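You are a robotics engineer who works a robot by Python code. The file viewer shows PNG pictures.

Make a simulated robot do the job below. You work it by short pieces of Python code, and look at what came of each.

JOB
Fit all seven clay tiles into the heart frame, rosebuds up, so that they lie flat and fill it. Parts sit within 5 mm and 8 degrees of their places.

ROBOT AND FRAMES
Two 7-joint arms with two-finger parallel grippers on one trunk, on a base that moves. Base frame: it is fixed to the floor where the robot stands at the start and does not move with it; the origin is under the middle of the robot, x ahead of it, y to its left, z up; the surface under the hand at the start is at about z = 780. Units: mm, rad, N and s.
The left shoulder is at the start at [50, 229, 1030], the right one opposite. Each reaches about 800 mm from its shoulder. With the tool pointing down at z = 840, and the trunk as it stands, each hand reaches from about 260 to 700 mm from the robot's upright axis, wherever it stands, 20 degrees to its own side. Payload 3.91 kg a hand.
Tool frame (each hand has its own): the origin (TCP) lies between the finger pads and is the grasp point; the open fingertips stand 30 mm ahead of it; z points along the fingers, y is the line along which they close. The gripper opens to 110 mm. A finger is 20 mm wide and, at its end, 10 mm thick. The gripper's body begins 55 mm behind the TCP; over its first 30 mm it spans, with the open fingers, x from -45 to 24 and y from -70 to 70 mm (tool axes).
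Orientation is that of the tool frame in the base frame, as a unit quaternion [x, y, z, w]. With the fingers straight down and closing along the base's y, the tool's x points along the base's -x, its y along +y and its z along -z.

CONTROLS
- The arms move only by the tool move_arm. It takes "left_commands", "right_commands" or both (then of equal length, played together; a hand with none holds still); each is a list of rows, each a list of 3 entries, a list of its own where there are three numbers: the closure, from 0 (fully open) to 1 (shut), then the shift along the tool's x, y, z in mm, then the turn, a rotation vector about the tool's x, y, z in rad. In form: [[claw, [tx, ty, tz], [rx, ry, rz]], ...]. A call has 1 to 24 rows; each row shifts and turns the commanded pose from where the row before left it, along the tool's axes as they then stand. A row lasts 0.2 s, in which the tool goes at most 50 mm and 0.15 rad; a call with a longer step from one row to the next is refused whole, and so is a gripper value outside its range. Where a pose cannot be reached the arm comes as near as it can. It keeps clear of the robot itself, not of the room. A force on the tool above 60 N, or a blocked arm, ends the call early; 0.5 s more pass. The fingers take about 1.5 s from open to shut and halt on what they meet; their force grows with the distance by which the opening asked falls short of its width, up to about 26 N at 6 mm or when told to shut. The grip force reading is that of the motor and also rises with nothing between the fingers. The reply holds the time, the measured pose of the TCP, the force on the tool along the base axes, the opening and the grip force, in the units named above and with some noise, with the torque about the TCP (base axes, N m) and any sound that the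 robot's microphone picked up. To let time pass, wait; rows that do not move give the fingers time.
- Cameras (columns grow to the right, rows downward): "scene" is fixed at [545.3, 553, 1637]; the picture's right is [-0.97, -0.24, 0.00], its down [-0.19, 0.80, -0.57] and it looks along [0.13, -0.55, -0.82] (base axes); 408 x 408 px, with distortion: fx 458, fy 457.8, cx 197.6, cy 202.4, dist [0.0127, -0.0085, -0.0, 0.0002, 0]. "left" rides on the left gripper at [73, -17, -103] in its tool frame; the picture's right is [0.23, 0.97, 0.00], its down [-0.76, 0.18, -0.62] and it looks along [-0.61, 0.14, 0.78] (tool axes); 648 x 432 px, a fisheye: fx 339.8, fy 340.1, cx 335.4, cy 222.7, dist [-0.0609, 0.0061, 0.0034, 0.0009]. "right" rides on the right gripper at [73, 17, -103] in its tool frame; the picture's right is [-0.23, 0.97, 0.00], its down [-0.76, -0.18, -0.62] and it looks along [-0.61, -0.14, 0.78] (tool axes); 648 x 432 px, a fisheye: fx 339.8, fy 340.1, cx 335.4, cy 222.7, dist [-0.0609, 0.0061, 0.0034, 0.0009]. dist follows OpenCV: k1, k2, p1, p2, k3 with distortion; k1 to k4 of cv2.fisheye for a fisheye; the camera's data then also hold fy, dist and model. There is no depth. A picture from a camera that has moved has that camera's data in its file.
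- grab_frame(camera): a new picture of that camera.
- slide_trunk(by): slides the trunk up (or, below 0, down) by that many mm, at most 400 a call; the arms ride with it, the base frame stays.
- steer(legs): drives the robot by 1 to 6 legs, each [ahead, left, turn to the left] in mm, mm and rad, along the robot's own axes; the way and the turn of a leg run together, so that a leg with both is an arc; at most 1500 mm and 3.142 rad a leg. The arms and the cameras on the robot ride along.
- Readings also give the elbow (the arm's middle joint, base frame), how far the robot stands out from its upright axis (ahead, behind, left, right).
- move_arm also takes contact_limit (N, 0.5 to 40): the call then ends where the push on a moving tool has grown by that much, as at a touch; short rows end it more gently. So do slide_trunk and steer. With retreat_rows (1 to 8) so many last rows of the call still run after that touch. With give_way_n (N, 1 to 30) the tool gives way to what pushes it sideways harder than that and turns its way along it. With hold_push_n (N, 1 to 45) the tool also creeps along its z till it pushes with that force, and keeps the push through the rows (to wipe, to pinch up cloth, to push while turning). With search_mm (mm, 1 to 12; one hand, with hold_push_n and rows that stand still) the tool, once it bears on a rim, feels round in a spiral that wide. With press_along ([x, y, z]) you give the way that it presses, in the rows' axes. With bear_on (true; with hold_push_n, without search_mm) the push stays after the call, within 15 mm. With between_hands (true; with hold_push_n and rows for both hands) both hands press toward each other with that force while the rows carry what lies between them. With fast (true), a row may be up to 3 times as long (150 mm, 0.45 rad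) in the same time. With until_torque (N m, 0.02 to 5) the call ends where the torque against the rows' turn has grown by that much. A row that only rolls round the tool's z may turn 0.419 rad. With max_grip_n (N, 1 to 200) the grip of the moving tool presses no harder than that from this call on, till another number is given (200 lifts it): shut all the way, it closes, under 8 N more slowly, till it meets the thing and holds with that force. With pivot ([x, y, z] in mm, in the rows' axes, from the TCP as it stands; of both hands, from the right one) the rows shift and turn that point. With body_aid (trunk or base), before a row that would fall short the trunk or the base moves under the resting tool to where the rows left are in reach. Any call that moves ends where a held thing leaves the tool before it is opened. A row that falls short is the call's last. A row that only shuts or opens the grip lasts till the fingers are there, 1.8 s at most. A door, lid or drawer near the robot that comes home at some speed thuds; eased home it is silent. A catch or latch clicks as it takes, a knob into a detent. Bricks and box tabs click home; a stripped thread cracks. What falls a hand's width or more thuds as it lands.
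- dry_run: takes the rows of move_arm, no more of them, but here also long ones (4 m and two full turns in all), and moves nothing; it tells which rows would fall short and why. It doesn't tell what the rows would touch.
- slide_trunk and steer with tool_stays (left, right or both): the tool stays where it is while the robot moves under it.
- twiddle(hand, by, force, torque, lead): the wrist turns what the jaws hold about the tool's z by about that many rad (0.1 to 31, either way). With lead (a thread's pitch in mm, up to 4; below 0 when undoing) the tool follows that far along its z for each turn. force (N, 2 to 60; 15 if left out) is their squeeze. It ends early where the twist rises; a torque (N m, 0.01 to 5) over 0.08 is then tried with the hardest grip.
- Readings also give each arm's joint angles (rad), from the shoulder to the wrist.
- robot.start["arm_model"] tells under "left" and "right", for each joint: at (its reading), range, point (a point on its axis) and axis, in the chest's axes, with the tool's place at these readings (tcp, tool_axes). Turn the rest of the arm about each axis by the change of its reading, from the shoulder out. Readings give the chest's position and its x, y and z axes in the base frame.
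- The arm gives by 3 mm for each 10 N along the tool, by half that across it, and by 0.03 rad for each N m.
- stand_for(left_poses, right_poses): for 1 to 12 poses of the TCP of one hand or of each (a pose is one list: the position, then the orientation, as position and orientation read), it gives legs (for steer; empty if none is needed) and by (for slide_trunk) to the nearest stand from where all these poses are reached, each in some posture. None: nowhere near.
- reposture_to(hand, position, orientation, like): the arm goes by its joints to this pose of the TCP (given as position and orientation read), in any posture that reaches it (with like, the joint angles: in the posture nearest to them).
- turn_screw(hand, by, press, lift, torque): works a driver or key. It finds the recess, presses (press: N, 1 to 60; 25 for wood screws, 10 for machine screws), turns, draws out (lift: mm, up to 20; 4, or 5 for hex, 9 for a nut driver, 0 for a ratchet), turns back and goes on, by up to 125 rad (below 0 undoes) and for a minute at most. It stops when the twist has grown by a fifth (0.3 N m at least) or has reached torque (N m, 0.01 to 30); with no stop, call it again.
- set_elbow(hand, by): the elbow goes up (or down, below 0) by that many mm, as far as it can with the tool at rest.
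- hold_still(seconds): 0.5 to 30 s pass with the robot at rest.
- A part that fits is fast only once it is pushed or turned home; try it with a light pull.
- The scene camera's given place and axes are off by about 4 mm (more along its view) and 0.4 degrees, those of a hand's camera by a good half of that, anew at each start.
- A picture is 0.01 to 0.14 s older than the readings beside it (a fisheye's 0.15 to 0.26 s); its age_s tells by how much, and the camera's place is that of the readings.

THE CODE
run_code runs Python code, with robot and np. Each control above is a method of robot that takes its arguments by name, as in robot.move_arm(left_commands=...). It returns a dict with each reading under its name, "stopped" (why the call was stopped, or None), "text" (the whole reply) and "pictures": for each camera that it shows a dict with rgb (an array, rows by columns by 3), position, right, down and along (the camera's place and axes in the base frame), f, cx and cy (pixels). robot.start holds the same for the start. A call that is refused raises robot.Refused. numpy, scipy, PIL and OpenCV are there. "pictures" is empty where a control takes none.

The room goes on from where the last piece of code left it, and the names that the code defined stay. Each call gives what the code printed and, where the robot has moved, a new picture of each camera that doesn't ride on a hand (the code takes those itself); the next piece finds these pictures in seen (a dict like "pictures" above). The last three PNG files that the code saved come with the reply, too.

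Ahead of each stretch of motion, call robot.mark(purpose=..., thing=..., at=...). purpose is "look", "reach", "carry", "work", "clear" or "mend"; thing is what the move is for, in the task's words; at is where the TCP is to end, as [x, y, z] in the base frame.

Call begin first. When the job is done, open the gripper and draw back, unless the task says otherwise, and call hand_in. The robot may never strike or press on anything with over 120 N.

Request:
begin()

```text
The code runs in /workdir/runs/start0.
t: 0.0
left_position: [400.3, 255.9, 1054.5]
left_orientation: [-0.001, 1.0, 0.0, 0.0]
left_contact_force: [-0.4, 0.5, -0.7]
left_torque: [-0.01, -0.01, 0.02]
left_width: 110.0
left_grasp_force: 0.1
left_joint angles: [1.963, 0.939, -1.367, 1.799, -1.196, 2.011, -2.169]
left_elbow: [228.6, 468.0, 1109.0]
right_position: [406.3, -89.1, 1033.1]
right_orientation: [0.0, 1.0, 0.001, 0.0]
right_contact_force: [0.1, 0.3, -0.9]
right_torque: [0.0, -0.01, -0.03]
right_width: 109.7
right_grasp_force: 0.0
right_joint angles: [1.841, 0.478, -1.285, 1.716, -1.255, 1.93, -1.812]
right_elbow: [321.0, -359.6, 1110.6]
trunk travel left (down, up): [-250.0, 253.0]
robot x, y, heading: [3.3, 1.9, 0.003]
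stands out: [452.0, 295.0, 534.0, 420.0]
chest position: [0.0, -0.1, 1029.8]
chest axes: [[1.0, 0.0, 0.0], [0.0, 1.0, 0.0], [0.0, 0.0, 1.0]]
at 0 s; pictures: scene
```

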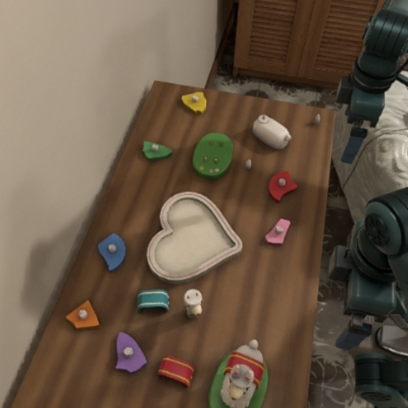

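```python
import numpy as np, cv2
from PIL import Image
print(robot.start.keys())
for k,v in robot.start.items():
    if k not in ('pictures',): print(k, v)
P={}
for c in ['scene','left','right']:
    r=robot.grab_frame(camera=c)
    p=r['pictures'][c]
    P[c]=p
    print(c,{k:v for k,v in p.items() if k!='rgb'})
Image.fromarray(P['scene']['rgb']).resize((1224,1224),Image.BICUBIC).save('scene.png')
Image.fromarray(P['left']['rgb']).resize((1296,864),Image.BICUBIC).save('left.png')
Image.fromarray(P['right']['rgb']).resize((1296,864),Image.BICUBIC).save('right.png')
```

```text
dict_keys(['stopped', 'text', 't', 'left_position', 'left_orientation', 'left_contact_force', 'left_torque', 'left_width', 'left_grasp_force', 'left_joint angles', 'left_elbow', 'right_position', 'right_orientation', 'right_contact_force', 'right_torque', 'right_width', 'right_grasp_force', 'right_joint angles', 'right_elbow', 'trunk travel left (down, up)', 'robot x, y, heading', 'stands out', 'chest position', 'chest axes', 'pictures', 'arm_model'])
stopped None
text t: 0.0
left_position: [400.3, 255.9, 1054.5]
left_orientation: [-0.001, 1.0, 0.0, 0.0]
left_contact_force: [-0.4, 0.5, -0.7]
left_torque: [-0.01, -0.01, 0.02]
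left_width: 110.0
left_grasp_force: 0.1
left_joint angles: [1.963, 0.939, -1.367, 1.799, -1.196, 2.011, -2.169]
left_elbow: [228.6, 468.0, 1109.0]
right_position: [406.3, -89.1, 1033.1]
right_orientation: [0.0, 1.0, 0.001, 0.0]
right_contact_force: [0.1, 0.3, -0.9]
right_torque: [0.0, -0.01, -0.03]
right_width: 109.7
right_grasp_force: 0.0
right_joint angles: [1.841, 0.478, -1.285, 1.716, -1.255, 1.93, -1.812]
right_elbow: [321.0, -359.6, 1110.6]
trunk travel left (down, up): [-250.0, 253.0]
robot x, y, heading: [3.3, 1.9, 0.003]
stands out: [452.0, 295.0, 534.0, 420.0]
chest position: [0.0, -0.1, 1029.8]
chest axes: [[1.0, 0.0, 0.0], [0.0, 1.0, 0.0], [0.0, 0.0, 1.0]]
t 0.0
left_position [400.3, 255.9, 1054.5]
left_orientation [-0.001, 1.0, 0.0, 0.0]
left_contact_force [-0.4, 0.5, -0.7]
left_torque [-0.01, -0.01, 0.02]
left_width 110.0
left_grasp_force 0.1
left_joint angles [1.963, 0.939, -1.367, 1.799, -1.196, 2.011, -2.169]
left_elbow [228.6, 468.0, 1109.0]
right_position [406.3, -89.1, 1033.1]
right_orientation [0.0, 1.0, 0.001, 0.0]
right_contact_force [0.1, 0.3, -0.9]
right_torque [0.0, -0.01, -0.03]
right_width 109.7
right_grasp_force 0.0
right_joint angles [1.841, 0.478, -1.285, 1.716, -1.255, 1.93, -1.812]
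right_elbow [321.0, -359.6, 1110.6]
trunk travel left (down, up) [-250.0, 253.0]
robot x, y, heading [3.3, 1.9, 0.003]
stands out [452.0, 295.0, 534.0, 420.0]
chest position [0.0, -0.1, 1029.8]
chest axes [[1.0, 0.0, 0.0], [0.0, 1.0, 0.0], [0.0, 0.0, 1.0]]
arm_model {'left': {'at': [1.96367, 0.93881, -1.36694, 1.80031, -1.19573, 2.00992, -2.16979], 'range': [[-1.15192, 2.96706], [-0.40143, 2.56563], [-2.56563, 2.56563], [0.03491, 2.51327], [-2.86234, 2.86234], [-2.00713, 2.00713], [-3.00197, 3.00197]], 'point': [[50.0, 164.6, 0.0], [50.0, 229.0, 0.0], [100.8, 304.0, 21.0], [232.2, 467.6, 79.9], [294.9, 408.9, 127.3], [399.2, 256.6, 214.1], [399.2, 256.6, 159.1]], 'axis': [[0.0, -1.0, 0.0], [-0.3828, 0.0, 0.9238], [-0.5457, -0.8069, -0.2261], [0.5258, -0.1196, -0.8422], [-0.5112, 0.7469, -0.4252], [0.8252, 0.5648, 0.0], [0.0, 0.0, 1.0]], 'slides': [False, False, False, False, False, False, False], 'tcp': [399.2, 256.6, 24.1], 'tool_axes': [[-1.0, -0.0012, 0.0], [-0.0012, 1.0, 0.0], [0.0, 0.0, -1.0]]}, 'right': {'at': [1.8415, 0.47857, -1.28491, 1.71566, -1.25489, 1.93016, -1.8113], 'range': [[-1.15192, 2.96706], [-0.40143, 2.56563], [-2.56563, 2.56563], [0.03491, 2.51327], [-2.86234, 2.86234], [-2.00713, 2.00713], [-3.00197, 3.00197]], 'point': [[50.0, -164.6, 0.0], [50.0, -229.0, 0.0], [129.6, -271.8, 22.1], [322.2, -354.7, 81.4], [361.5, -274.1, 120.9], [407.1, -88.6, 192.7], [407.1, -88.6, 137.7]], 'axis': [[0.0, -1.0, 0.0], [0.2673, 0.0, -0.9636], [0.8554, -0.4604, 0.2373], [-0.3816, -0.2504, 0.8897], [0.2231, 0.9092, 0.3516], [-0.9712, 0.2384, -0.0002], [0.0002, -0.0002, -1.0]], 'slides': [False, False, False, False, False, False, False], 'tcp': [407.1, -88.6, 2.7], 'tool_axes': [[-1.0, 0.0003, -0.0002], [0.0003, 1.0, -0.0002], [0.0002, -0.0002, -1.0]]}}
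scene {'position': array([ 545.3,  553. , 1637. ]), 'right': array([-0.9718, -0.2356,  0.    ]), 'down': array([-0.1937,  0.7991, -0.5692]), 'along': array([ 0.1341, -0.5531, -0.8222]), 'f': 458.0, 'cx': 197.6, 'cy': 202.4, 'fy': 457.8, 'dist': array([ 0.0127, -0.0085, -0.    ,  0.0002,  0.    ]), 'model': 'radial', 'age_s': 0.065}
left {'position': array([ 325.2,  239. , 1157.6]), 'right': array([-0.2276,  0.9738,  0.001 ]), 'down': array([0.7609, 0.1772, 0.6242]), 'along': array([ 0.6077,  0.1429, -0.7812]), 'f': 339.8, 'cx': 335.4, 'cy': 222.7, 'fy': 340.1, 'dist': array([-0.0609,  0.0061,  0.0034,  0.0009]), 'model': 'fisheye', 'age_s': 0.256}
right {'position': array([ 334.2,  -72.3, 1133.9]), 'right': array([2.278e-01, 9.737e-01, 3.000e-04]), 'down': array([ 0.7621, -0.1785,  0.6224]), 'along': array([ 0.6061, -0.1415, -0.7827]), 'f': 339.8, 'cx': 335.4, 'cy': 222.7, 'fy': 340.1, 'dist': array([-0.0609,  0.0061,  0.0034,  0.0009]), 'model': 'fisheye', 'age_s': 0.192}
at 0 s; pictures: scene.png, left.png, right.png
```

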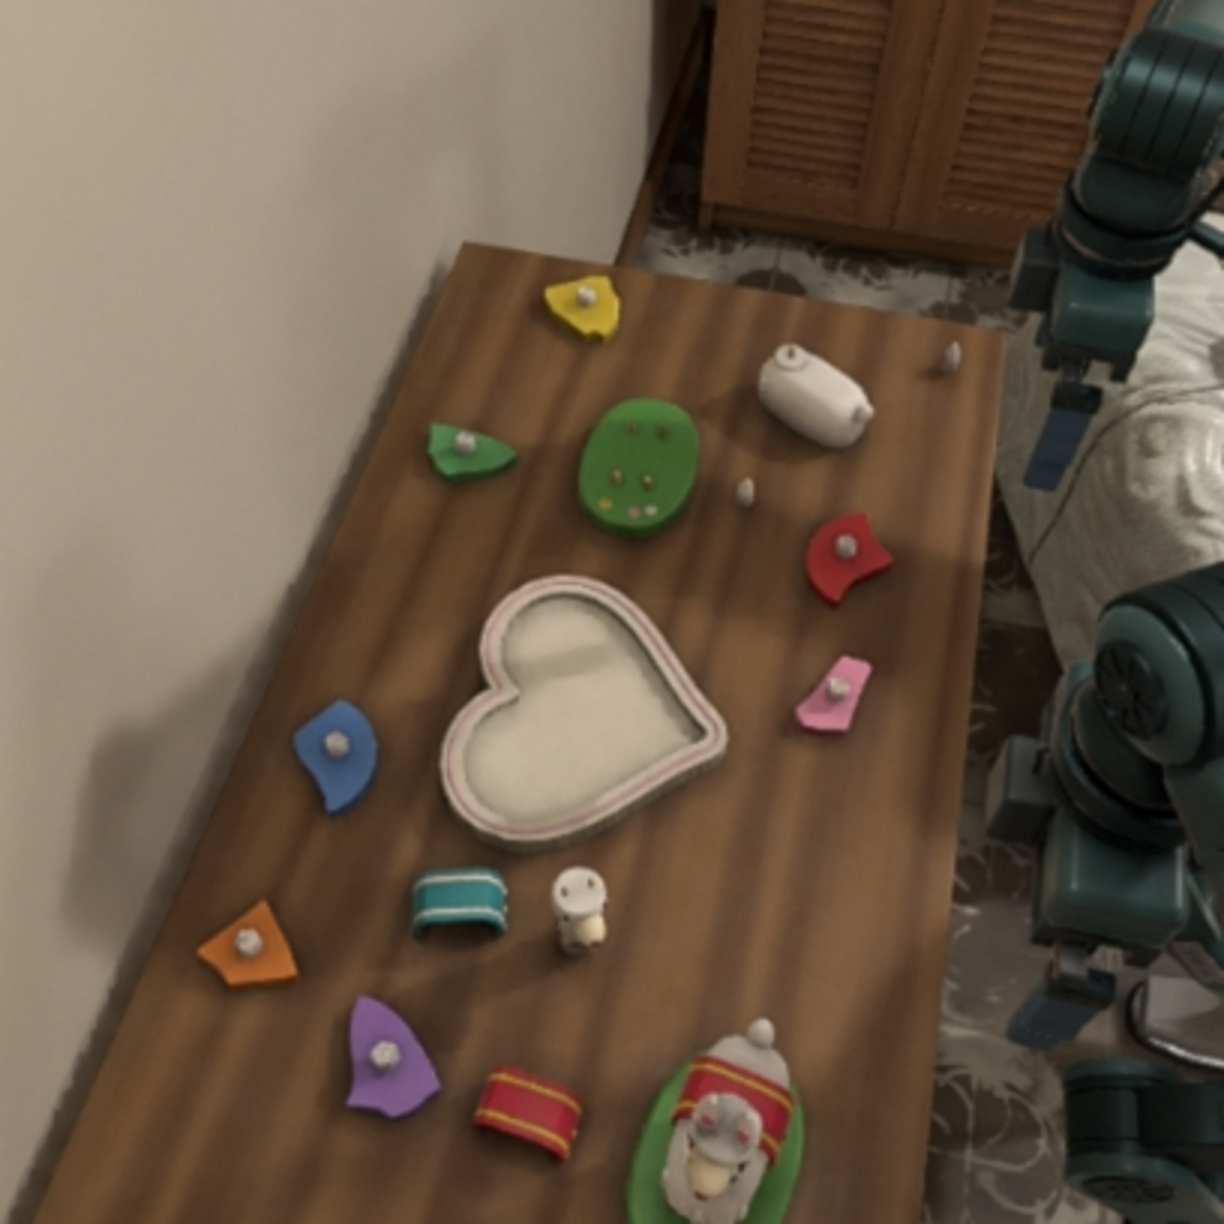

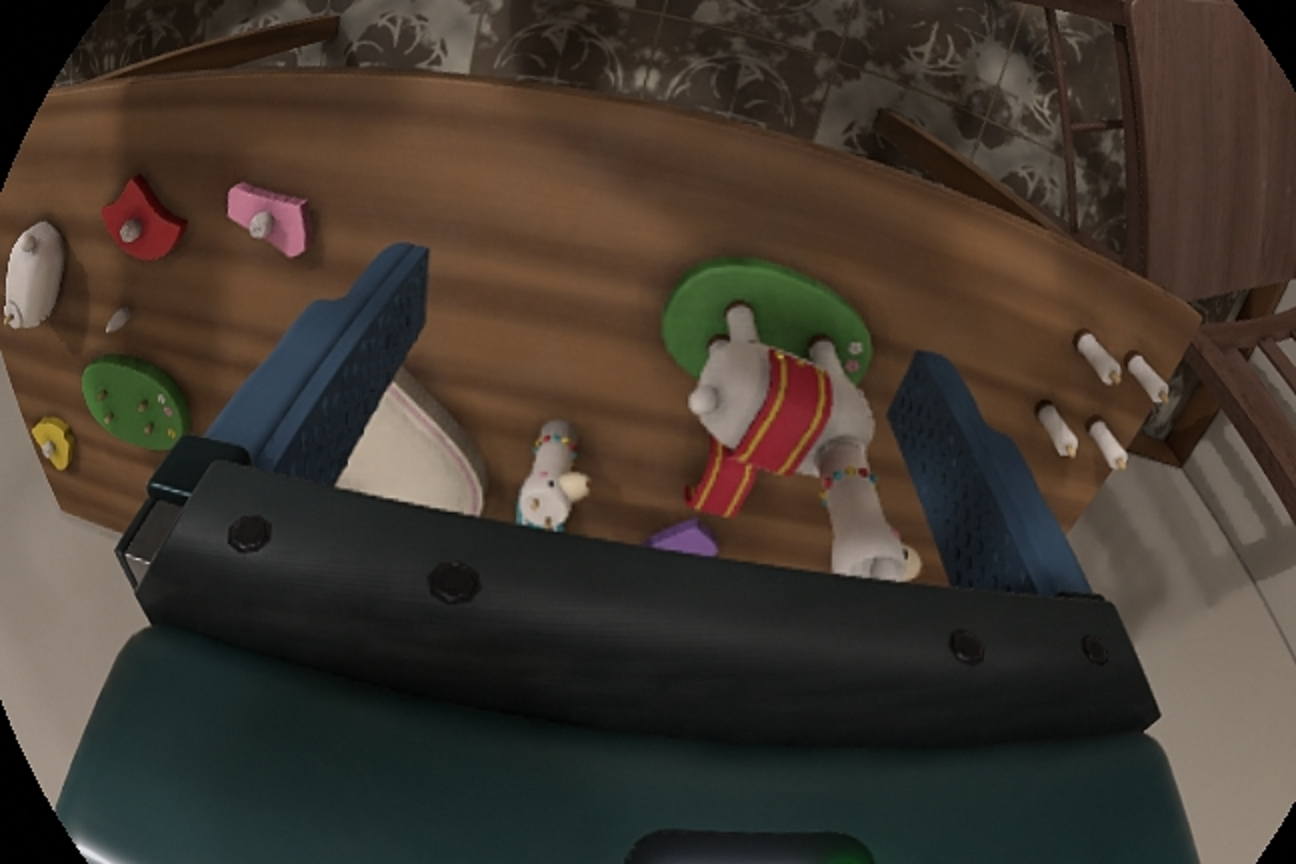

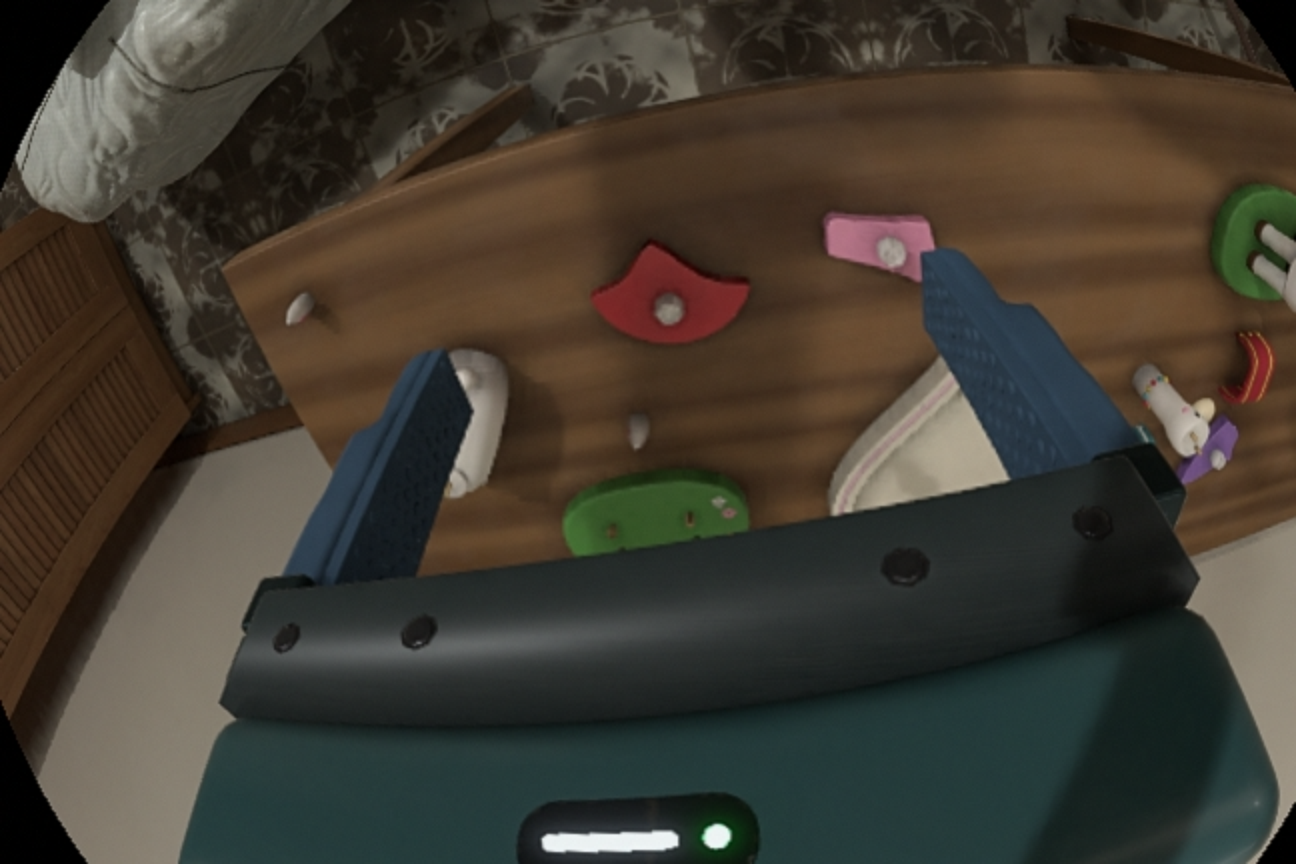

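```python
def proj(p, X):
    X=np.asarray(X,float); d=X-p['position']
    x=d@p['right']; y=d@p['down']; z=d@p['along']
    D=p['dist']
    if p['model']=='fisheye':
        r=np.hypot(x,y); th=np.arctan2(r,z)
        td=th*(1+D[0]*th**2+D[1]*th**4+D[2]*th**6+D[3]*th**8)
        s=td/np.maximum(r,1e-9)
        u=x*s; v=y*s
    else:
        a=x/z;b=y/z;r2=a*a+b*b
        k=1+D[0]*r2+D[1]*r2**2+D[4]*r2**3
        u=a*k+2*D[2]*a*b+D[3]*(r2+2*a*a); v=b*k+D[2]*(r2+2*b*b)+2*D[3]*a*b
    return np.stack([u*p['f']+p['cx'],v*p['fy']+p['cy']],-1)
def ray(p,uv):
    uv=np.asarray(uv,float)
    u=(uv[...,0]-p['cx'])/p['f']; v=(uv[...,1]-p['cy'])/p['fy']; D=p['dist']
    if p['model']=='fisheye':
        td=np.hypot(u,v); th=td.copy()
        for i in range(20):
            th=td/(1+D[0]*th**2+D[1]*th**4+D[2]*th**6+D[3]*th**8)
        s=np.sin(th)/np.maximum(td,1e-9)
        x,y,z=u*s,v*s,np.cos(th)
    else:
        a,b=u.copy(),v.copy()
        for i in range(10):
            r2=a*a+b*b;k=1+D[0]*r2+D[1]*r2**2+D[4]*r2**3
            a=(u-(2*D[2]*a*b+D[3]*(r2+2*a*a)))/k; b=(v-(D[2]*(r2+2*b*b)+2*D[3]*a*b))/k
        x,y,z=a,b,np.ones_like(a)
    d=x[...,None]*p['right']+y[...,None]*p['down']+z[...,None]*p['along']
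    return d/np.linalg.norm(d,axis=-1,keepdims=True)
def unproj(p,uv,z):
    d=ray(p,uv); t=(z-p['position'][2])/d[...,2]
    return p['position']+d*t[...,None]
def topview(p,z,x0,x1,y0,y1,s,img=None,interp=cv2.INTER_CUBIC):
    # image up = +x, left = +y
    xs=x1-(np.arange(int((x1-x0)*s))+0.5)/s; ys=y1-(np.arange(int((y1-y0)*s))+0.5)/s
    X,Y=np.meshgrid(xs,ys,indexing='ij')
    uv=proj(p,np.stack([X,Y,np.full_like(X,z)],-1)).astype(np.float32)
    im=p['rgb'] if img is None else img
    return cv2.remap(im,uv[...,0],uv[...,1],interp)
def grid(im,x0,x1,y0,y1,s,step=50):
    im=np.ascontiguousarray(np.clip(im,0,255).astype(np.uint8))
    for x in range(int(np.ceil(x0/step)*step),int(x1)+1,step):
        r=int((x1-x)*s); cv2.line(im,(0,r),(12,r),(255,255,255),1); cv2.putText(im,str(x),(14,r+4),0,0.4,(255,255,255),1)
        for y in range(int(np.ceil(y0/step)*step),int(y1)+1,step):
            c=int((y1-y)*s); cv2.drawMarker(im,(c,r),(255,255,255),cv2.MARKER_CROSS,5,1)
    for y in range(int(np.ceil(y0/step)*step),int(y1)+1,step):
        c=int((y1-y)*s); cv2.putText(im,str(y),(c-12,12),0,0.4,(255,255,255),1)
    return im
def avg(cam,n=8):
    ims=[]
    for i in range(n):
        p=robot.grab_frame(camera=cam)['pictures'][cam]; ims.append(p['rgb'].astype(np.float32))
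    q=dict(p); q['rgb']=np.mean(ims,0); q['sd']=np.std(ims,0).mean()
    return q
def save(im,name):
    Image.fromarray(np.clip(im,0,255).astype(np.uint8)).save(name)
S0=avg('scene',16); L0=avg('left',6); R0=avg('right',6)
print(S0['sd'],L0['sd'],R0['sd'])
save(grid(topview(S0,790,330,880,-380,440,1.8),330,880,-380,440,1.8),'top.png')
```

```text
0.735418 2.1806202 1.9965507
at 0 s; pictures: top.png
```

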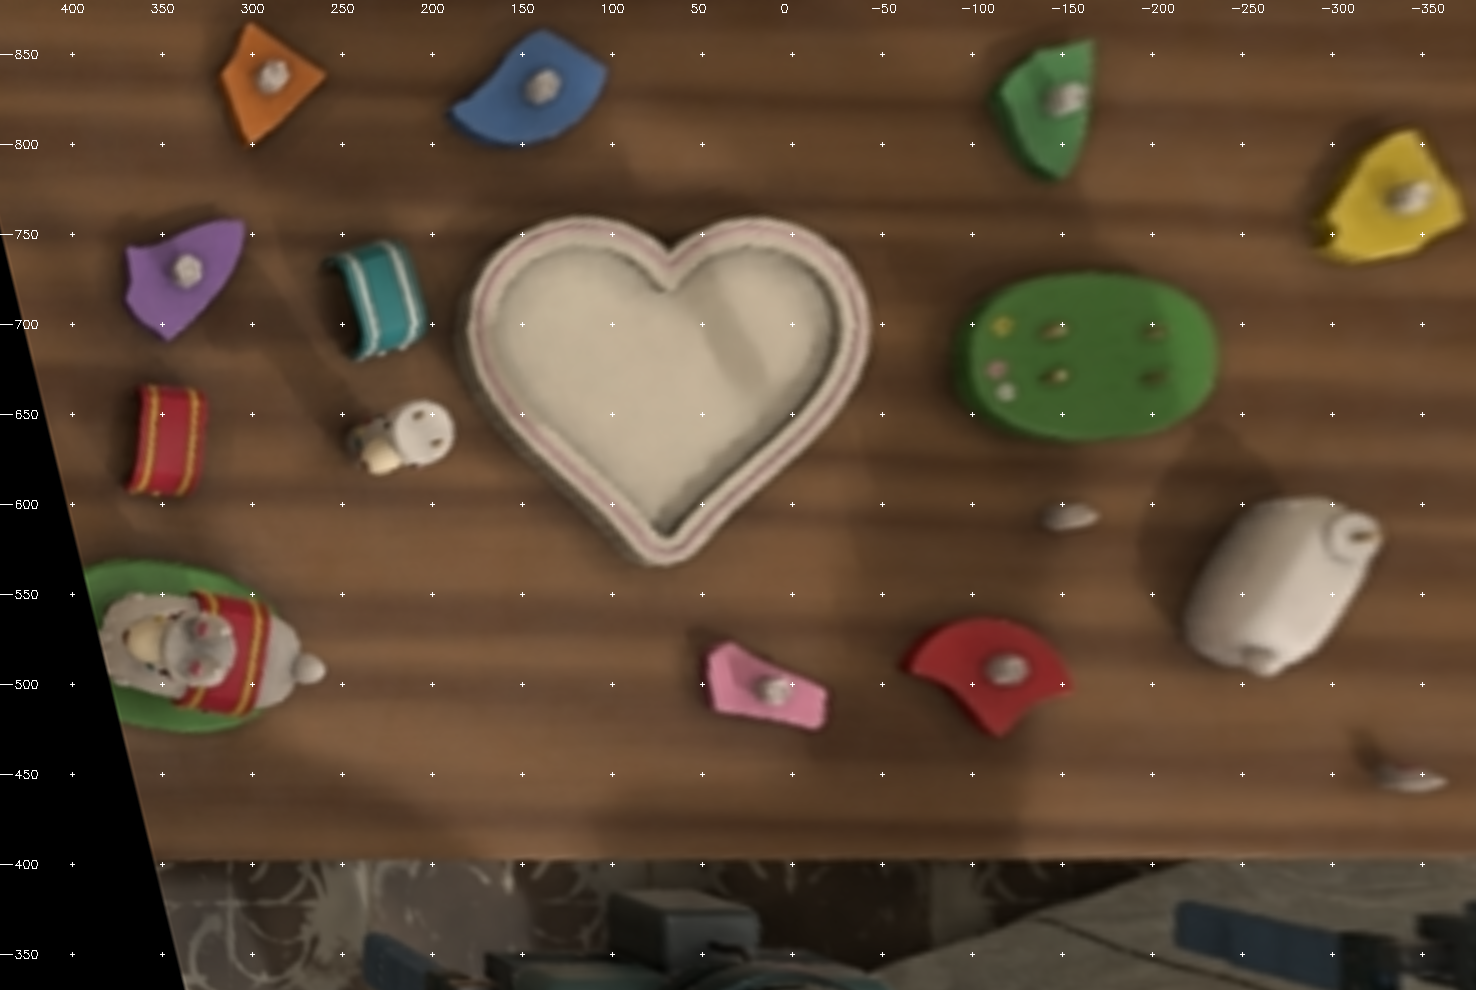

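```python
T0={'orange':(835,290),'blue':(830,145),'green':(822,-140),'yellow':(770,-332),'purple':(727,338),'pink':(498,15),'red':(505,-110)}
tiles=[]
for n,(x,y) in T0.items():
    tiles.append(grid(topview(S0,790,x-60,x+60,y-60,y+60,3.2),x-60,x+60,y-60,y+60,3.2,20))
tiles.append(np.zeros_like(tiles[0]))
save(np.vstack([np.hstack(tiles[:4]),np.hstack(tiles[4:])]),'tiles.png')
a=grid(topview(L0,790,400,780,-380,440,1.8),400,780,-380,440,1.8)
b=grid(topview(R0,790,400,780,-380,440,1.8),400,780,-380,440,1.8)
save(np.vstack([a,b]),'lr.png')
save(grid(topview(S0,790,550,780,-60,200,4.5),550,780,-60,200,4.5,20),'heart.png')
```

```text
at 0 s; pictures: tiles.png, lr.png, heart.png
```

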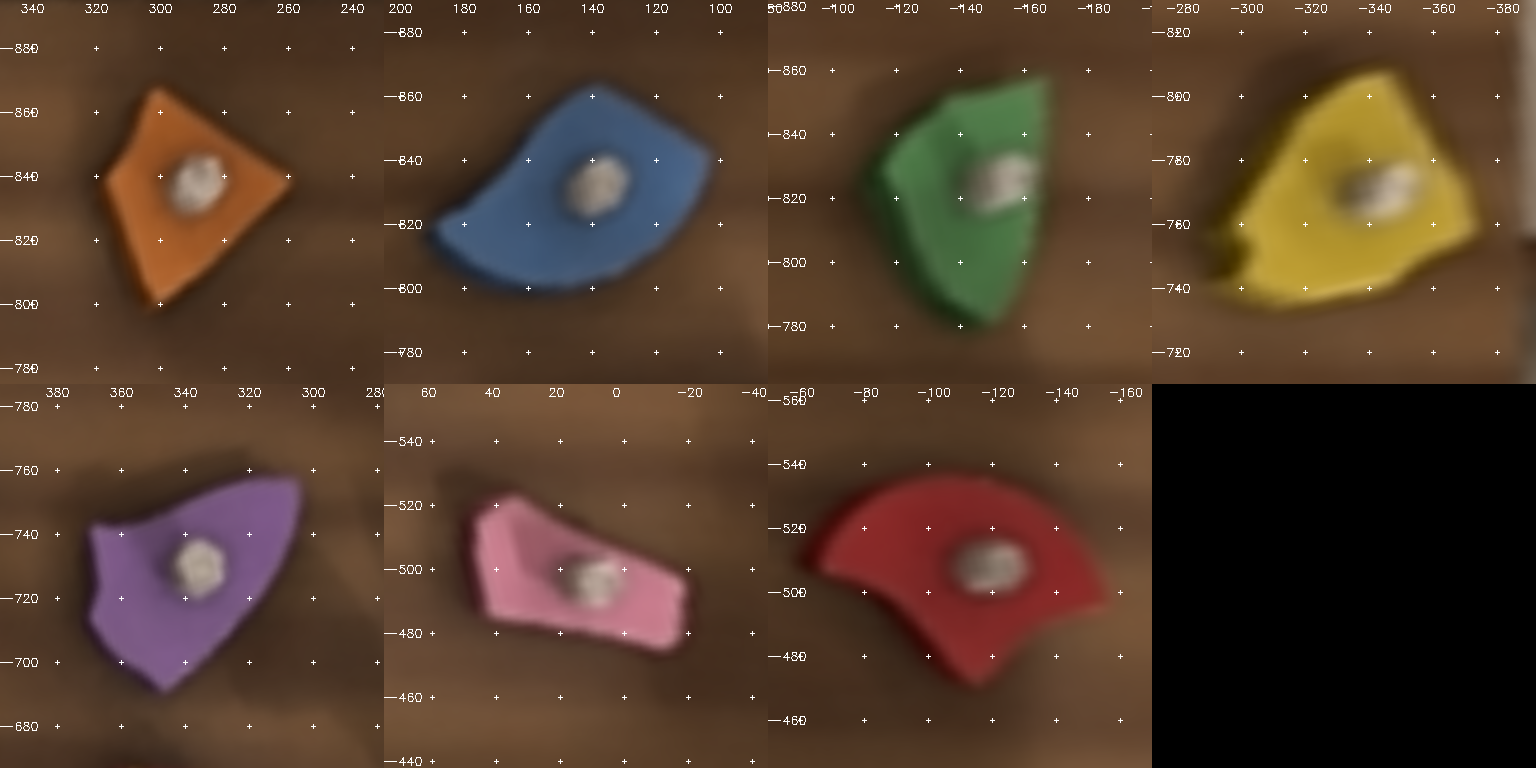

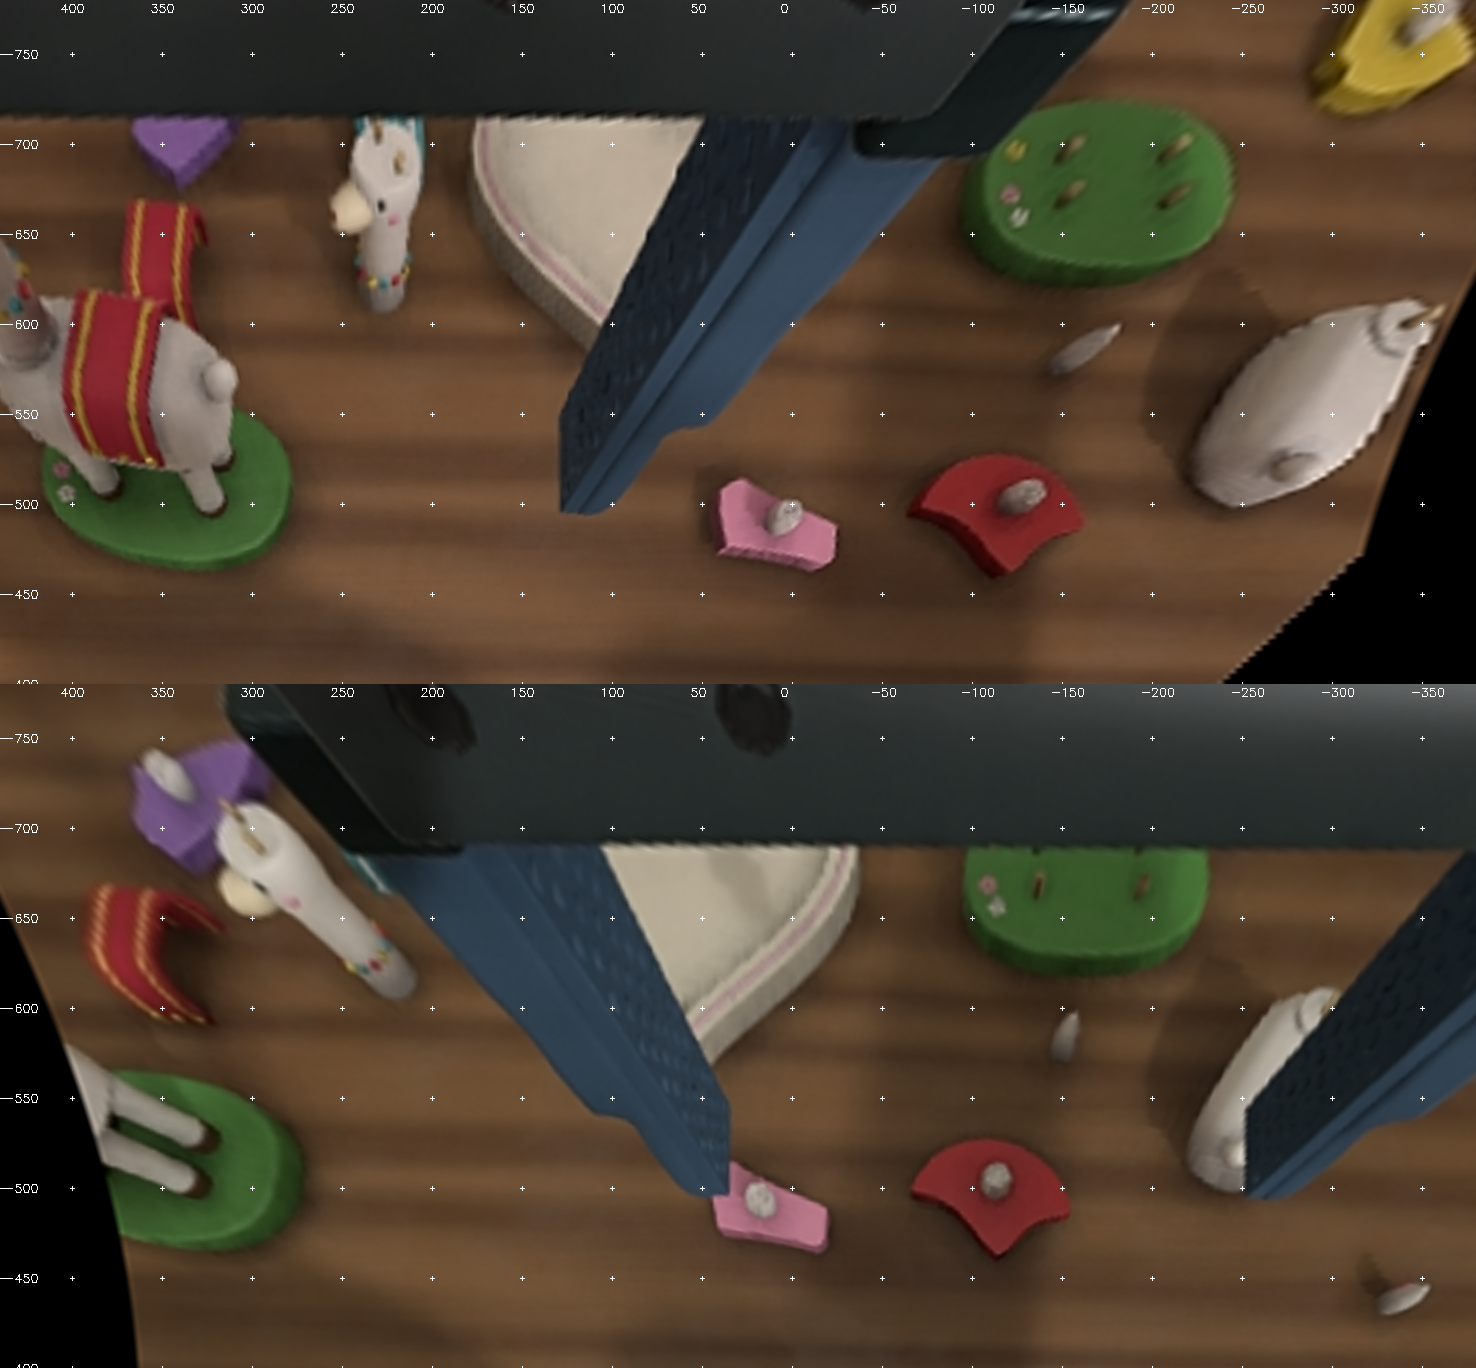

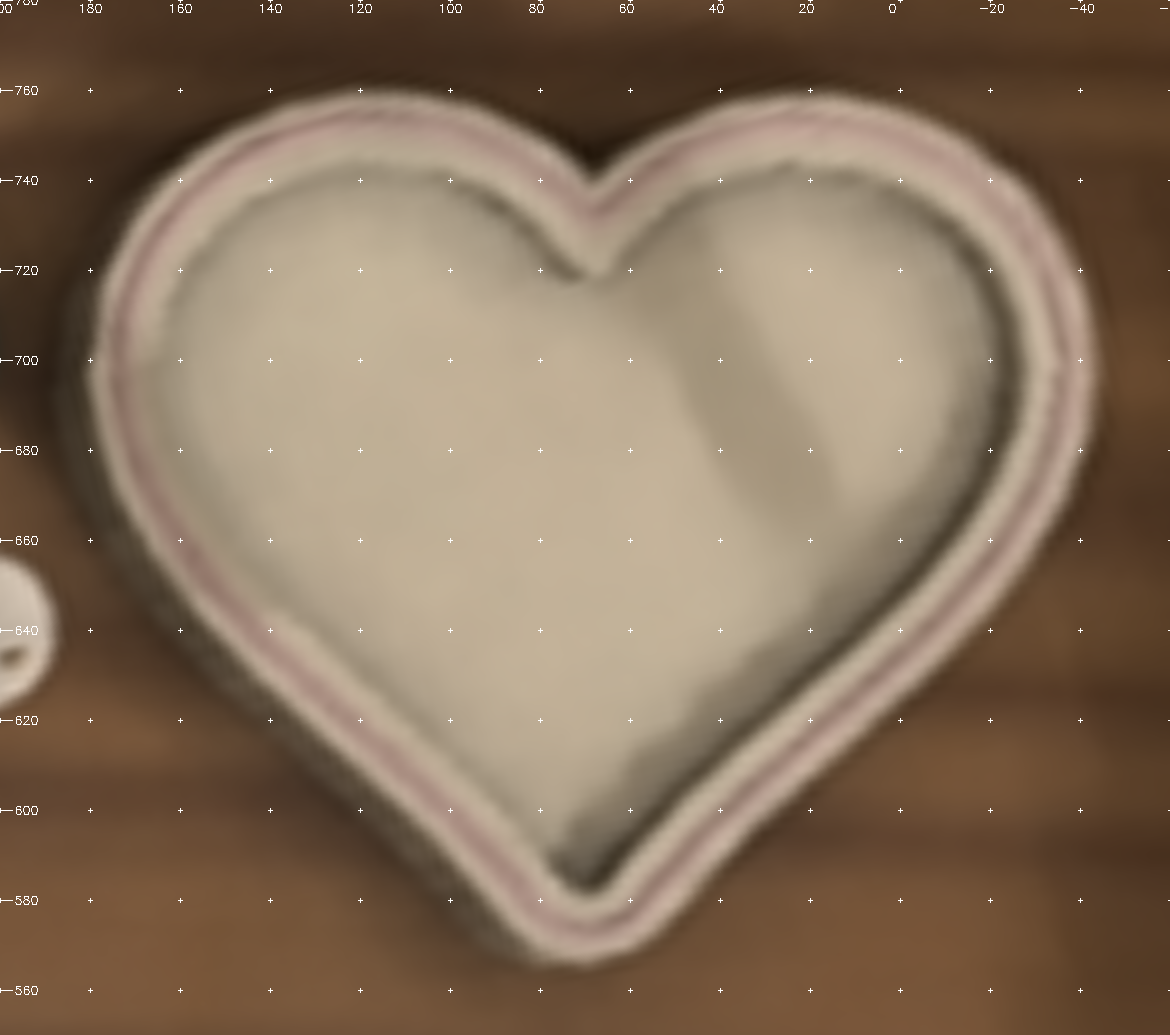

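```python
from scipy import ndimage as ndi
def px2w(pts,x1,y1,s):
    pts=np.asarray(pts,float); return np.stack([x1-(pts[:,1]+0.5)/s, y1-(pts[:,0]+0.5)/s],-1)
def w2px(w,x1,y1,s):
    w=np.asarray(w,float); return np.stack([(y1-w[...,1])*s-0.5,(x1-w[...,0])*s-0.5],-1)
# hand traced from tiles.png (pixel coordinates in the mosaic)
tr={'orange':[(157,87),(200,117),(245,149),(293,182),(250,226),(205,268),(153,308),(136,268),(121,226),(105,180),(125,154),(138,125)],
'blue':[(598,83),(650,112),(711,152),(703,185),(680,225),(640,263),(590,285),(540,291),(500,283),(465,263),(433,230),(470,211),(505,187),(535,148),(565,110)],
'green':[(1051,74),(1049,130),(1044,190),(1035,245),(1018,292),(994,325),(965,310),(940,280),(918,235),(900,200),(881,165),(905,135),(945,102),(1000,91)],
'yellow':[(1393,71),(1420,125),(1455,175),(1479,230),(1430,255),(1385,283),(1330,297),(1280,304),(1238,292),(1255,250),(1232,230),(1265,185),(1300,130),(1345,88)],
'purple':[(298,478),(300,510),(285,555),(255,605),(215,650),(166,693),(130,668),(105,645),(89,618),(100,585),(91,525),(130,527),(170,513),(220,492),(260,480)],
'pink':[(516,494),(565,524),(625,552),(686,583),(683,620),(672,651),(610,638),(550,626),(487,616),(478,570),(475,518)],
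'red':[(817,572),(838,535),(875,498),(915,479),(955,475),(1000,485),(1045,512),(1080,552),(1108,607),(1060,617),(1020,642),(980,688),(945,658),(905,612),(865,587)]}
poly={}
for i,(n,(x,y)) in enumerate(T0.items()):
    o=np.array([(i%4)*384,(i//4)*384])
    poly[n]=px2w(np.array(tr[n])-o,x+60,y+60,3.2)
    print(n,cv2.contourArea(poly[n].astype(np.float32)))
hp=[(588,897),(520,822),(440,745),(350,668),(265,595),(200,520),(160,440),(148,360),(165,280),(215,212),(290,170),(370,158),(450,170),(520,210),(595,283),(660,215),(725,175),(800,160),(880,172),(950,215),(1000,280),(1022,360),(1010,445),(970,525),(905,597),(820,672),(735,748),(655,822)]
heart=px2w(hp,780,200,4.5)
print(cv2.contourArea(heart.astype(np.float32)),sum(cv2.contourArea(p.astype(np.float32)) for p in poly.values()))
# puzzle search by simulated annealing on raster
import time
def rot(a): return np.array([[np.cos(a),-np.sin(a)],[np.sin(a),np.cos(a)]])
def centroid(p):
    m=cv2.moments(p.astype(np.float32)); return np.array([m['m10']/m['m00'],m['m01']/m['m00']])
cen={n:centroid(p) for n,p in poly.items()}
names=list(poly)
RS=1.0
def rast(p,shape=(200,230),x1=765,y1=185):
    m=np.zeros(shape,np.uint8); cv2.fillPoly(m,[np.round(w2px(p,x1,y1,RS)*16).astype(np.int32)],1,shift=4); return m
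H=rast(heart)
def dense(p,step=1.0):
    out=[]
    for a,b in zip(p,np.roll(p,-1,0)):
        k=max(1,int(np.linalg.norm(b-a)/step)); out+= [a+(b-a)*t/k for t in range(k)]
    return np.array(out)
from scipy.signal import fftconvolve
def cands(free,n,top=8,tol=0.05):
    # placements maximising boundary contact with little overlap
    dt=ndi.distance_transform_edt(free)-ndi.distance_transform_edt(1-free)
    near=np.exp(-((dt-1.5)/2.5)**2)
    pen=np.maximum(0,-dt-1.0)
    sc=(near-0.5*pen).astype(np.float32)
    res=[]
    for a in np.radians(np.arange(0,360,3)):
        q=(dense(poly[n])-cen[n])@rot(a).T
        k=np.zeros((121,121),np.float32); ij=np.round(60-q).astype(int); np.add.at(k,(ij[:,0],ij[:,1]),1)
        r=cv2.filter2D(sc,-1,k,borderType=cv2.BORDER_REPLICATE); r[free==0]=-1e3
        i,j=np.unravel_index(np.argmax(r),r.shape)
        res.append((r[i,j],np.degrees(a),765-(i+.5),185-(j+.5)))
    res.sort(reverse=True); out=[]
    for r in res:
        if all(abs((r[1]-o[1]+180)%360-180)>15 or np.hypot(r[2]-o[2],r[3]-o[3])>12 for o in out): out.append(r)
        if len(out)>=top: break
    return out
t=time.time()
for n in names: print(n,np.round(cands(H,n,5),0).tolist())
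print(time.time()-t)
```

```text
orange 2073.193359375
blue 3175.87890625
green 2607.91015625
yellow 3374.462890625
purple 2706.54296875
pink 1970.849609375
red 3288.525390625
20554.81339674953 19197.36328125
orange [[81.0, 168.0, 616.0, 70.0], [75.0, 261.0, 614.0, 70.0], [64.0, 342.0, 706.0, 142.0], [64.0, 0.0, 618.0, 62.0], [63.0, 3.0, 662.0, 16.0]]
blue [[109.0, 144.0, 716.0, 18.0], [109.0, 237.0, 700.0, 140.0], [108.0, 162.0, 716.0, 24.0], [105.0, 105.0, 710.0, 6.0], [102.0, 171.0, 718.0, 124.0]]
green [[82.0, 231.0, 666.0, 130.0], [74.0, 105.0, 618.0, 66.0], [70.0, 327.0, 662.0, 14.0], [69.0, 318.0, 624.0, 56.0], [67.0, 321.0, 652.0, 24.0]]
yellow [[86.0, 282.0, 624.0, 72.0], [76.0, 195.0, 626.0, 70.0], [75.0, 291.0, 672.0, 126.0], [72.0, 78.0, 674.0, 128.0], [70.0, 189.0, 682.0, 6.0]]
purple [[82.0, 0.0, 670.0, 8.0], [73.0, 120.0, 620.0, 76.0], [71.0, 246.0, 680.0, 138.0], [69.0, 258.0, 668.0, 130.0], [69.0, 348.0, 622.0, 60.0]]
pink [[78.0, 54.0, 616.0, 58.0], [78.0, 327.0, 618.0, 84.0], [74.0, 249.0, 620.0, 54.0], [73.0, 165.0, 618.0, 84.0], [50.0, 60.0, 660.0, 12.0]]
red [[114.0, 54.0, 712.0, 132.0], [112.0, 303.0, 704.0, 2.0], [110.0, 324.0, 710.0, 6.0], [109.0, 36.0, 716.0, 126.0], [103.0, 351.0, 714.0, 14.0]]
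7.96321702003479
at 0 s; pictures: none, as the robot has not moved
```

```python
def place(n,pl,P=None):
    a,x,y=pl; return (poly[n]-cen[n])@rot(np.radians(a)).T+np.array([x,y])
def cands2(free,n,top=4):
    f=cv2.resize(free,None,fx=0.5,fy=0.5,interpolation=cv2.INTER_NEAREST)
    dt=2*(ndi.distance_transform_edt(f)-ndi.distance_transform_edt(1-f))
    dt=dt-np.sign(dt)
    near=np.exp(-((dt-1.5)/2.5)**2)
    pen=np.maximum(0,-dt-1.0)
    sc=(near-0.5*pen).astype(np.float32)
    res=[]
    for a,k in KER[n]:
        r=cv2.filter2D(sc,-1,k,borderType=cv2.BORDER_REPLICATE); r[f==0]=-1e3
        i,j=np.unravel_index(np.argmax(r),r.shape)
        res.append((r[i,j],a,765-(2*i+.5),185-(2*j+.5)))
    res.sort(reverse=True); out=[]
    for r in res:
        if all(abs((r[1]-o[1]+180)%360-180)>10 or np.hypot(r[2]-o[2],r[3]-o[3])>8 for o in out): out.append(r)
        if len(out)>=top: break
    return out
KER={}
for n in names:
    KER[n]=[]
    for a in np.arange(0,360,4):
        q=(dense(poly[n])-cen[n])@rot(np.radians(a)).T
        k=np.zeros((57,57),np.float32); ij=np.round(28-q/2).astype(int); np.add.at(k,(ij[:,0],ij[:,1]),1)
        KER[n].append((a,k))
t=time.time()
beam=[(0,{},H)]
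order=['red','blue','yellow','purple','green','orange','pink']
for n in order:
    nb=[]
    for sc,pls,free in beam:
        for c in cands2(free,n,10 if n in('red','blue') else 6):
            f=free*(1-rast(place(n,c[1:])))
            nb.append((sc+c[0],{**pls,n:c[1:]},f))
    nb.sort(key=lambda b:-b[0]); beam=nb[:45]
    print(n,time.time()-t,[round(b[0]) for b in beam[:6]])
COL={'orange':(230,130,40),'blue':(60,100,200),'green':(60,170,70),'yellow':(230,210,40),'purple':(150,80,190),'pink':(240,150,190),'red':(210,40,40)}
def drawsol(pls,s=2.2):
    im=np.full((int(200*s),int(230*s),3),255,np.uint8)
    cv2.polylines(im,[np.round(w2px(heart,765,185,s)).astype(np.int32)],True,(0,0,0),1)
    for n,pl in pls.items():
        o=im.copy(); q=[np.round(w2px(place(n,pl),765,185,s)).astype(np.int32)]
        cv2.fillPoly(o,q,COL[n]); im=cv2.addWeighted(im,0.4,o,0.6,0); cv2.polylines(im,q,True,COL[n],1)
    return im
ims=[drawsol(b[1]) for b in beam[:6]]
save(np.vstack([np.hstack(ims[:3]),np.hstack(ims[3:])]),'sol.png')
print(beam[0][1])
```

```text
red 0.22150802612304688 [113, 112, 110, 110, 108, 108]
blue 2.539344072341919 [225, 222, 219, 218, 218, 217]
yellow 12.371741771697998 [322, 317, 317, 316, 316, 316]
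purple 22.096121788024902 [458, 455, 448, 445, 443, 442]
green 31.314902305603027 [594, 570, 552, 551, 550, 548]
orange 41.02236485481262 [701, 673, 673, 670, 668, 664]
pink 50.597758054733276 [781, 686, 677, 672, 664, 641]
{'red': (np.int64(40), np.float64(714.5), np.float64(128.5)), 'blue': (np.int64(156), np.float64(716.5), np.float64(22.5)), 'yellow': (np.int64(252), np.float64(682.5), np.float64(72.5)), 'purple': (np.int64(4), np.float64(672.5), np.float64(6.5)), 'green': (np.int64(236), np.float64(662.5), np.float64(124.5)), 'orange': (np.int64(260), np.float64(632.5), np.float64(50.5)), 'pink': (np.int64(328), np.float64(616.5), np.float64(82.5))}
at 0 s; pictures: sol.png
```

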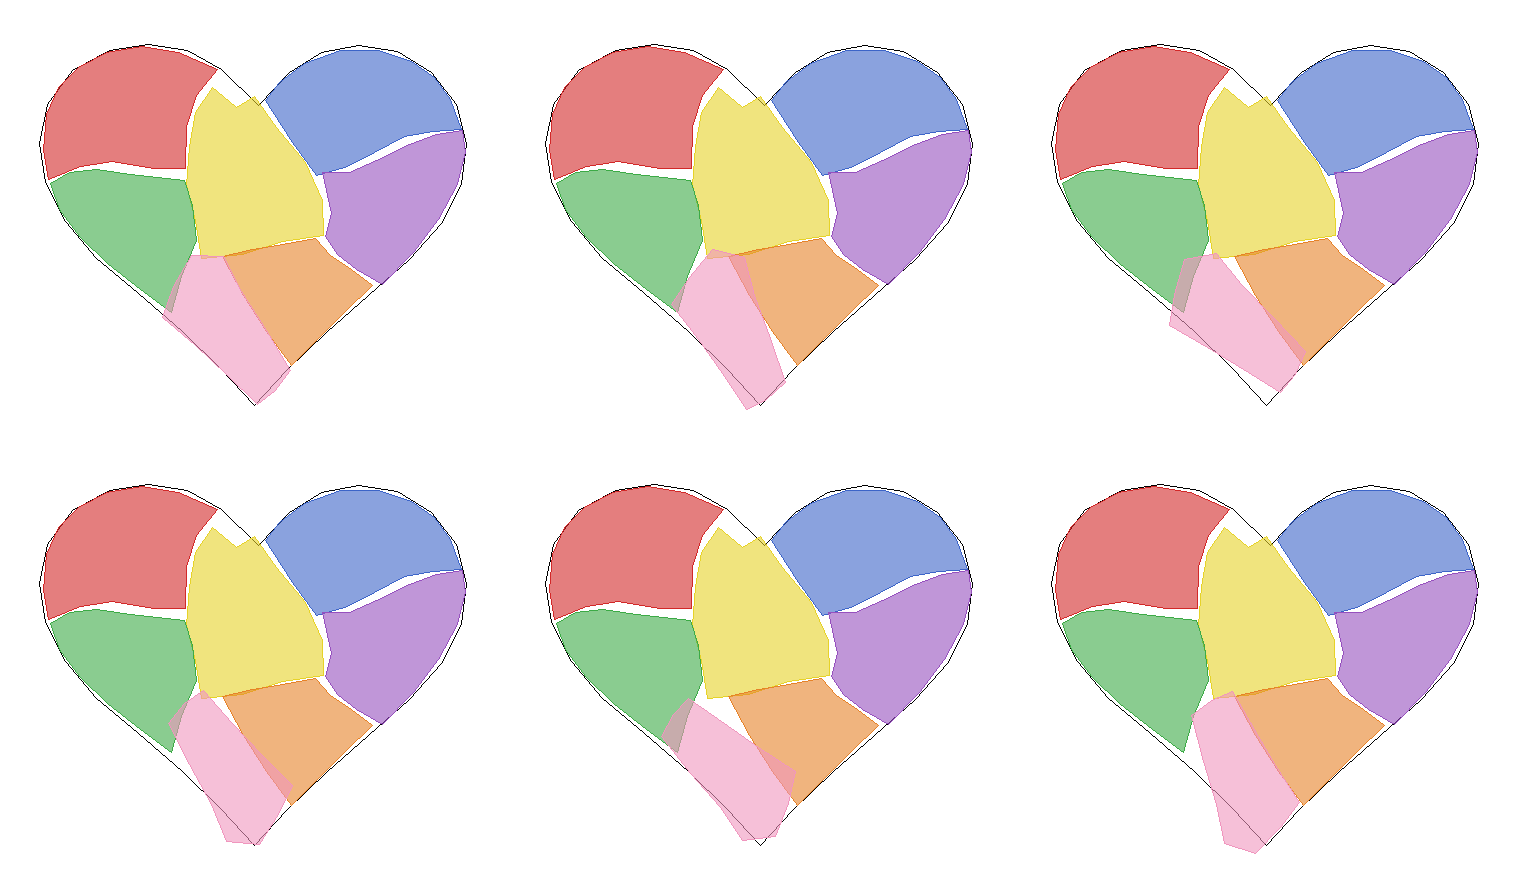

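```python
def tri(obs):
    A=np.zeros((3,3));b=np.zeros(3)
    for p,uv in obs:
        d=ray(p,np.array(uv,float)); M=np.eye(3)-np.outer(d,d); A+=M;b+=M@p['position']
    X=np.linalg.solve(A,b)
    return np.round(X,1),[np.round(proj(p,X)-uv,1).tolist() for p,uv in obs]
s3=lambda u,v:(S0,((u+.5)/3-.5,(v+.5)/3-.5))
l2=lambda u,v:(L0,((u+.5)/2-.5,(v+.5)/2-.5))
r2=lambda u,v:(R0,((u+.5)/2-.5,(v+.5)/2-.5))
for uv in [(463,242),(330,560),(150,960),(25,1224),(1005,333)]:
    print('edge',uv,unproj(S0,np.array(s3(*uv)[1]),780).round())
print('red knob',tri([s3(846,545),l2(129,232),r2(668,310)]))
print('pink knob',tri([s3(838,688),l2(260,226),r2(891,253)]))
print('red corner',tri([s3(892,562),l2(137,179),r2(652,245)]))
print('neck top',tri([s3(580,886),l2(540,510),r2(1194,443)]))
print('llama tail',tri([s3(761,1032),l2(704,400)]))
print('llama muzzle',tri([s3(708,1178),l2(905,562)]))
print('table corner',tri([s3(1005,333),r2(222,266)]))
rs=[robot.grab_frame(camera='right') for i in range(10)]
print(np.std([r['right_position'] for r in rs],0),np.mean([r['right_position'] for r in rs],0),np.std([r['right_orientation'] for r in rs],0))
print(np.std([r['pictures']['right']['position'] for r in rs],0),np.std([r['pictures']['right']['along'] for r in rs],0))
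print(rs[0]['right_orientation'],rs[0]['right_position'],rs[0]['t'],rs[-1]['t'])
print(np.std([r['right_joint angles'] for r in rs],0))
```

```text
edge (463, 242) [ 901. -397.  780.]
edge (330, 560) [895. -20. 780.]
edge (150, 960) [898. 311. 780.]
edge (25, 1224) [902. 474. 780.]
edge (1005, 333) [ 403. -395.  780.]
red knob (array([ 503.3, -115.9,  797.8]), [[2.2, -0.1], [2.5, 1.2], [-2.0, 2.6]])
pink knob (array([492.2,  12.8, 797.5]), [[2.1, -0.3], [2.6, 1.7], [-1.9, 1.7]])
red corner (array([ 466.8, -116. ,  785.5]), [[1.8, 0.4], [1.4, 1.6], [-1.8, 1.7]])
neck top (array([630.4, 228.1, 855.7]), [[1.2, 0.1], [1.8, 1.3], [-1.4, 0.7]])
llama tail (array([511.4, 298.6, 877.7]), [[0.3, 0.7], [-1.0, 0.6]])
llama muzzle (array([526.9, 398.5, 955.8]), [[0.7, 1.2], [-1.5, 0.9]])
table corner (array([ 397.4, -423.1,  750.6]), [[0.2, 1.1], [-1.2, 1.7]])
Traceback (most recent call last):
  File "code6", line 21, in <module>
    print(np.std([r['right_position'] for r in rs],0),np.mean([r['right_position'] for r in rs],0),np.std([r['right_orientation'] for r in rs],0))
                  ~^^^^^^^^^^^^^^^^^^
KeyError: 'right_position'
at 0 s; pictures: none, as the robot has not moved
```

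```python
print(rs[0].keys()); print(rs[0]['text'])
print([r['pictures']['right']['position'].tolist() for r in rs])
print([r['pictures']['right']['along'].tolist() for r in rs])
from scipy.spatial.transform import Rotation as Rot
RN=np.array([[-1,0,0],[0,1,0],[0,0,-1.]])
def Ryaw(deg): return Rot.from_euler('z',deg,degrees=True).as_matrix()@RN
def pose(x,y,z,yaw): return [x,y,z]+Rot.from_matrix(Ryaw(yaw)).as_quat().tolist()
Lp=[pose(835,288,822,50),pose(632,50,826,-50),pose(830,140,822,-78),pose(716,22,826,78),pose(728,338,822,0),pose(672,6,826,4)]
Rp=[pose(494,13,822,16),pose(616,82,826,-16),pose(503,-114,822,-20),pose(714,128,826,20),pose(822,-143,822,62),pose(662,124,826,-62),pose(770,-332,822,54),pose(682,72,826,-54)]
for kw in [dict(left_poses=Lp),dict(right_poses=Rp),dict(left_poses=Lp,right_poses=Rp)]:
    try: print(robot.stand_for(**kw)['text'])
    except Exception as e: print('err',e)
```

```text
dict_keys(['stopped', 'text', 'taken', 'pictures'])
taken
[[334.2, -72.3, 1133.9], [334.2, -72.3, 1133.9], [334.2, -72.3, 1133.9], [334.2, -72.3, 1133.9], [334.2, -72.3, 1133.9], [334.2, -72.3, 1133.9], [334.2, -72.3, 1133.9], [334.2, -72.3, 1133.9], [334.2, -72.3, 1133.9], [334.2, -72.3, 1133.9]]
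[[0.6061, -0.1415, -0.7827], [0.6061, -0.1415, -0.7827], [0.6061, -0.1415, -0.7827], [0.6061, -0.1415, -0.7827], [0.6061, -0.1415, -0.7827], [0.6061, -0.1415, -0.7827], [0.6061, -0.1415, -0.7827], [0.6061, -0.1415, -0.7827], [0.6061, -0.1415, -0.7827], [0.6061, -0.1415, -0.7827]]
legs: [[150.0, 75.0, 0.0], [0.0, 0.0, -1.047]]
by: 0.0
legs: [[225.0, 75.0, 0.0]]
by: 0.0
legs: [[225.0, 0.0, 0.0]]
by: 0.0
at 0 s; pictures: scene
```

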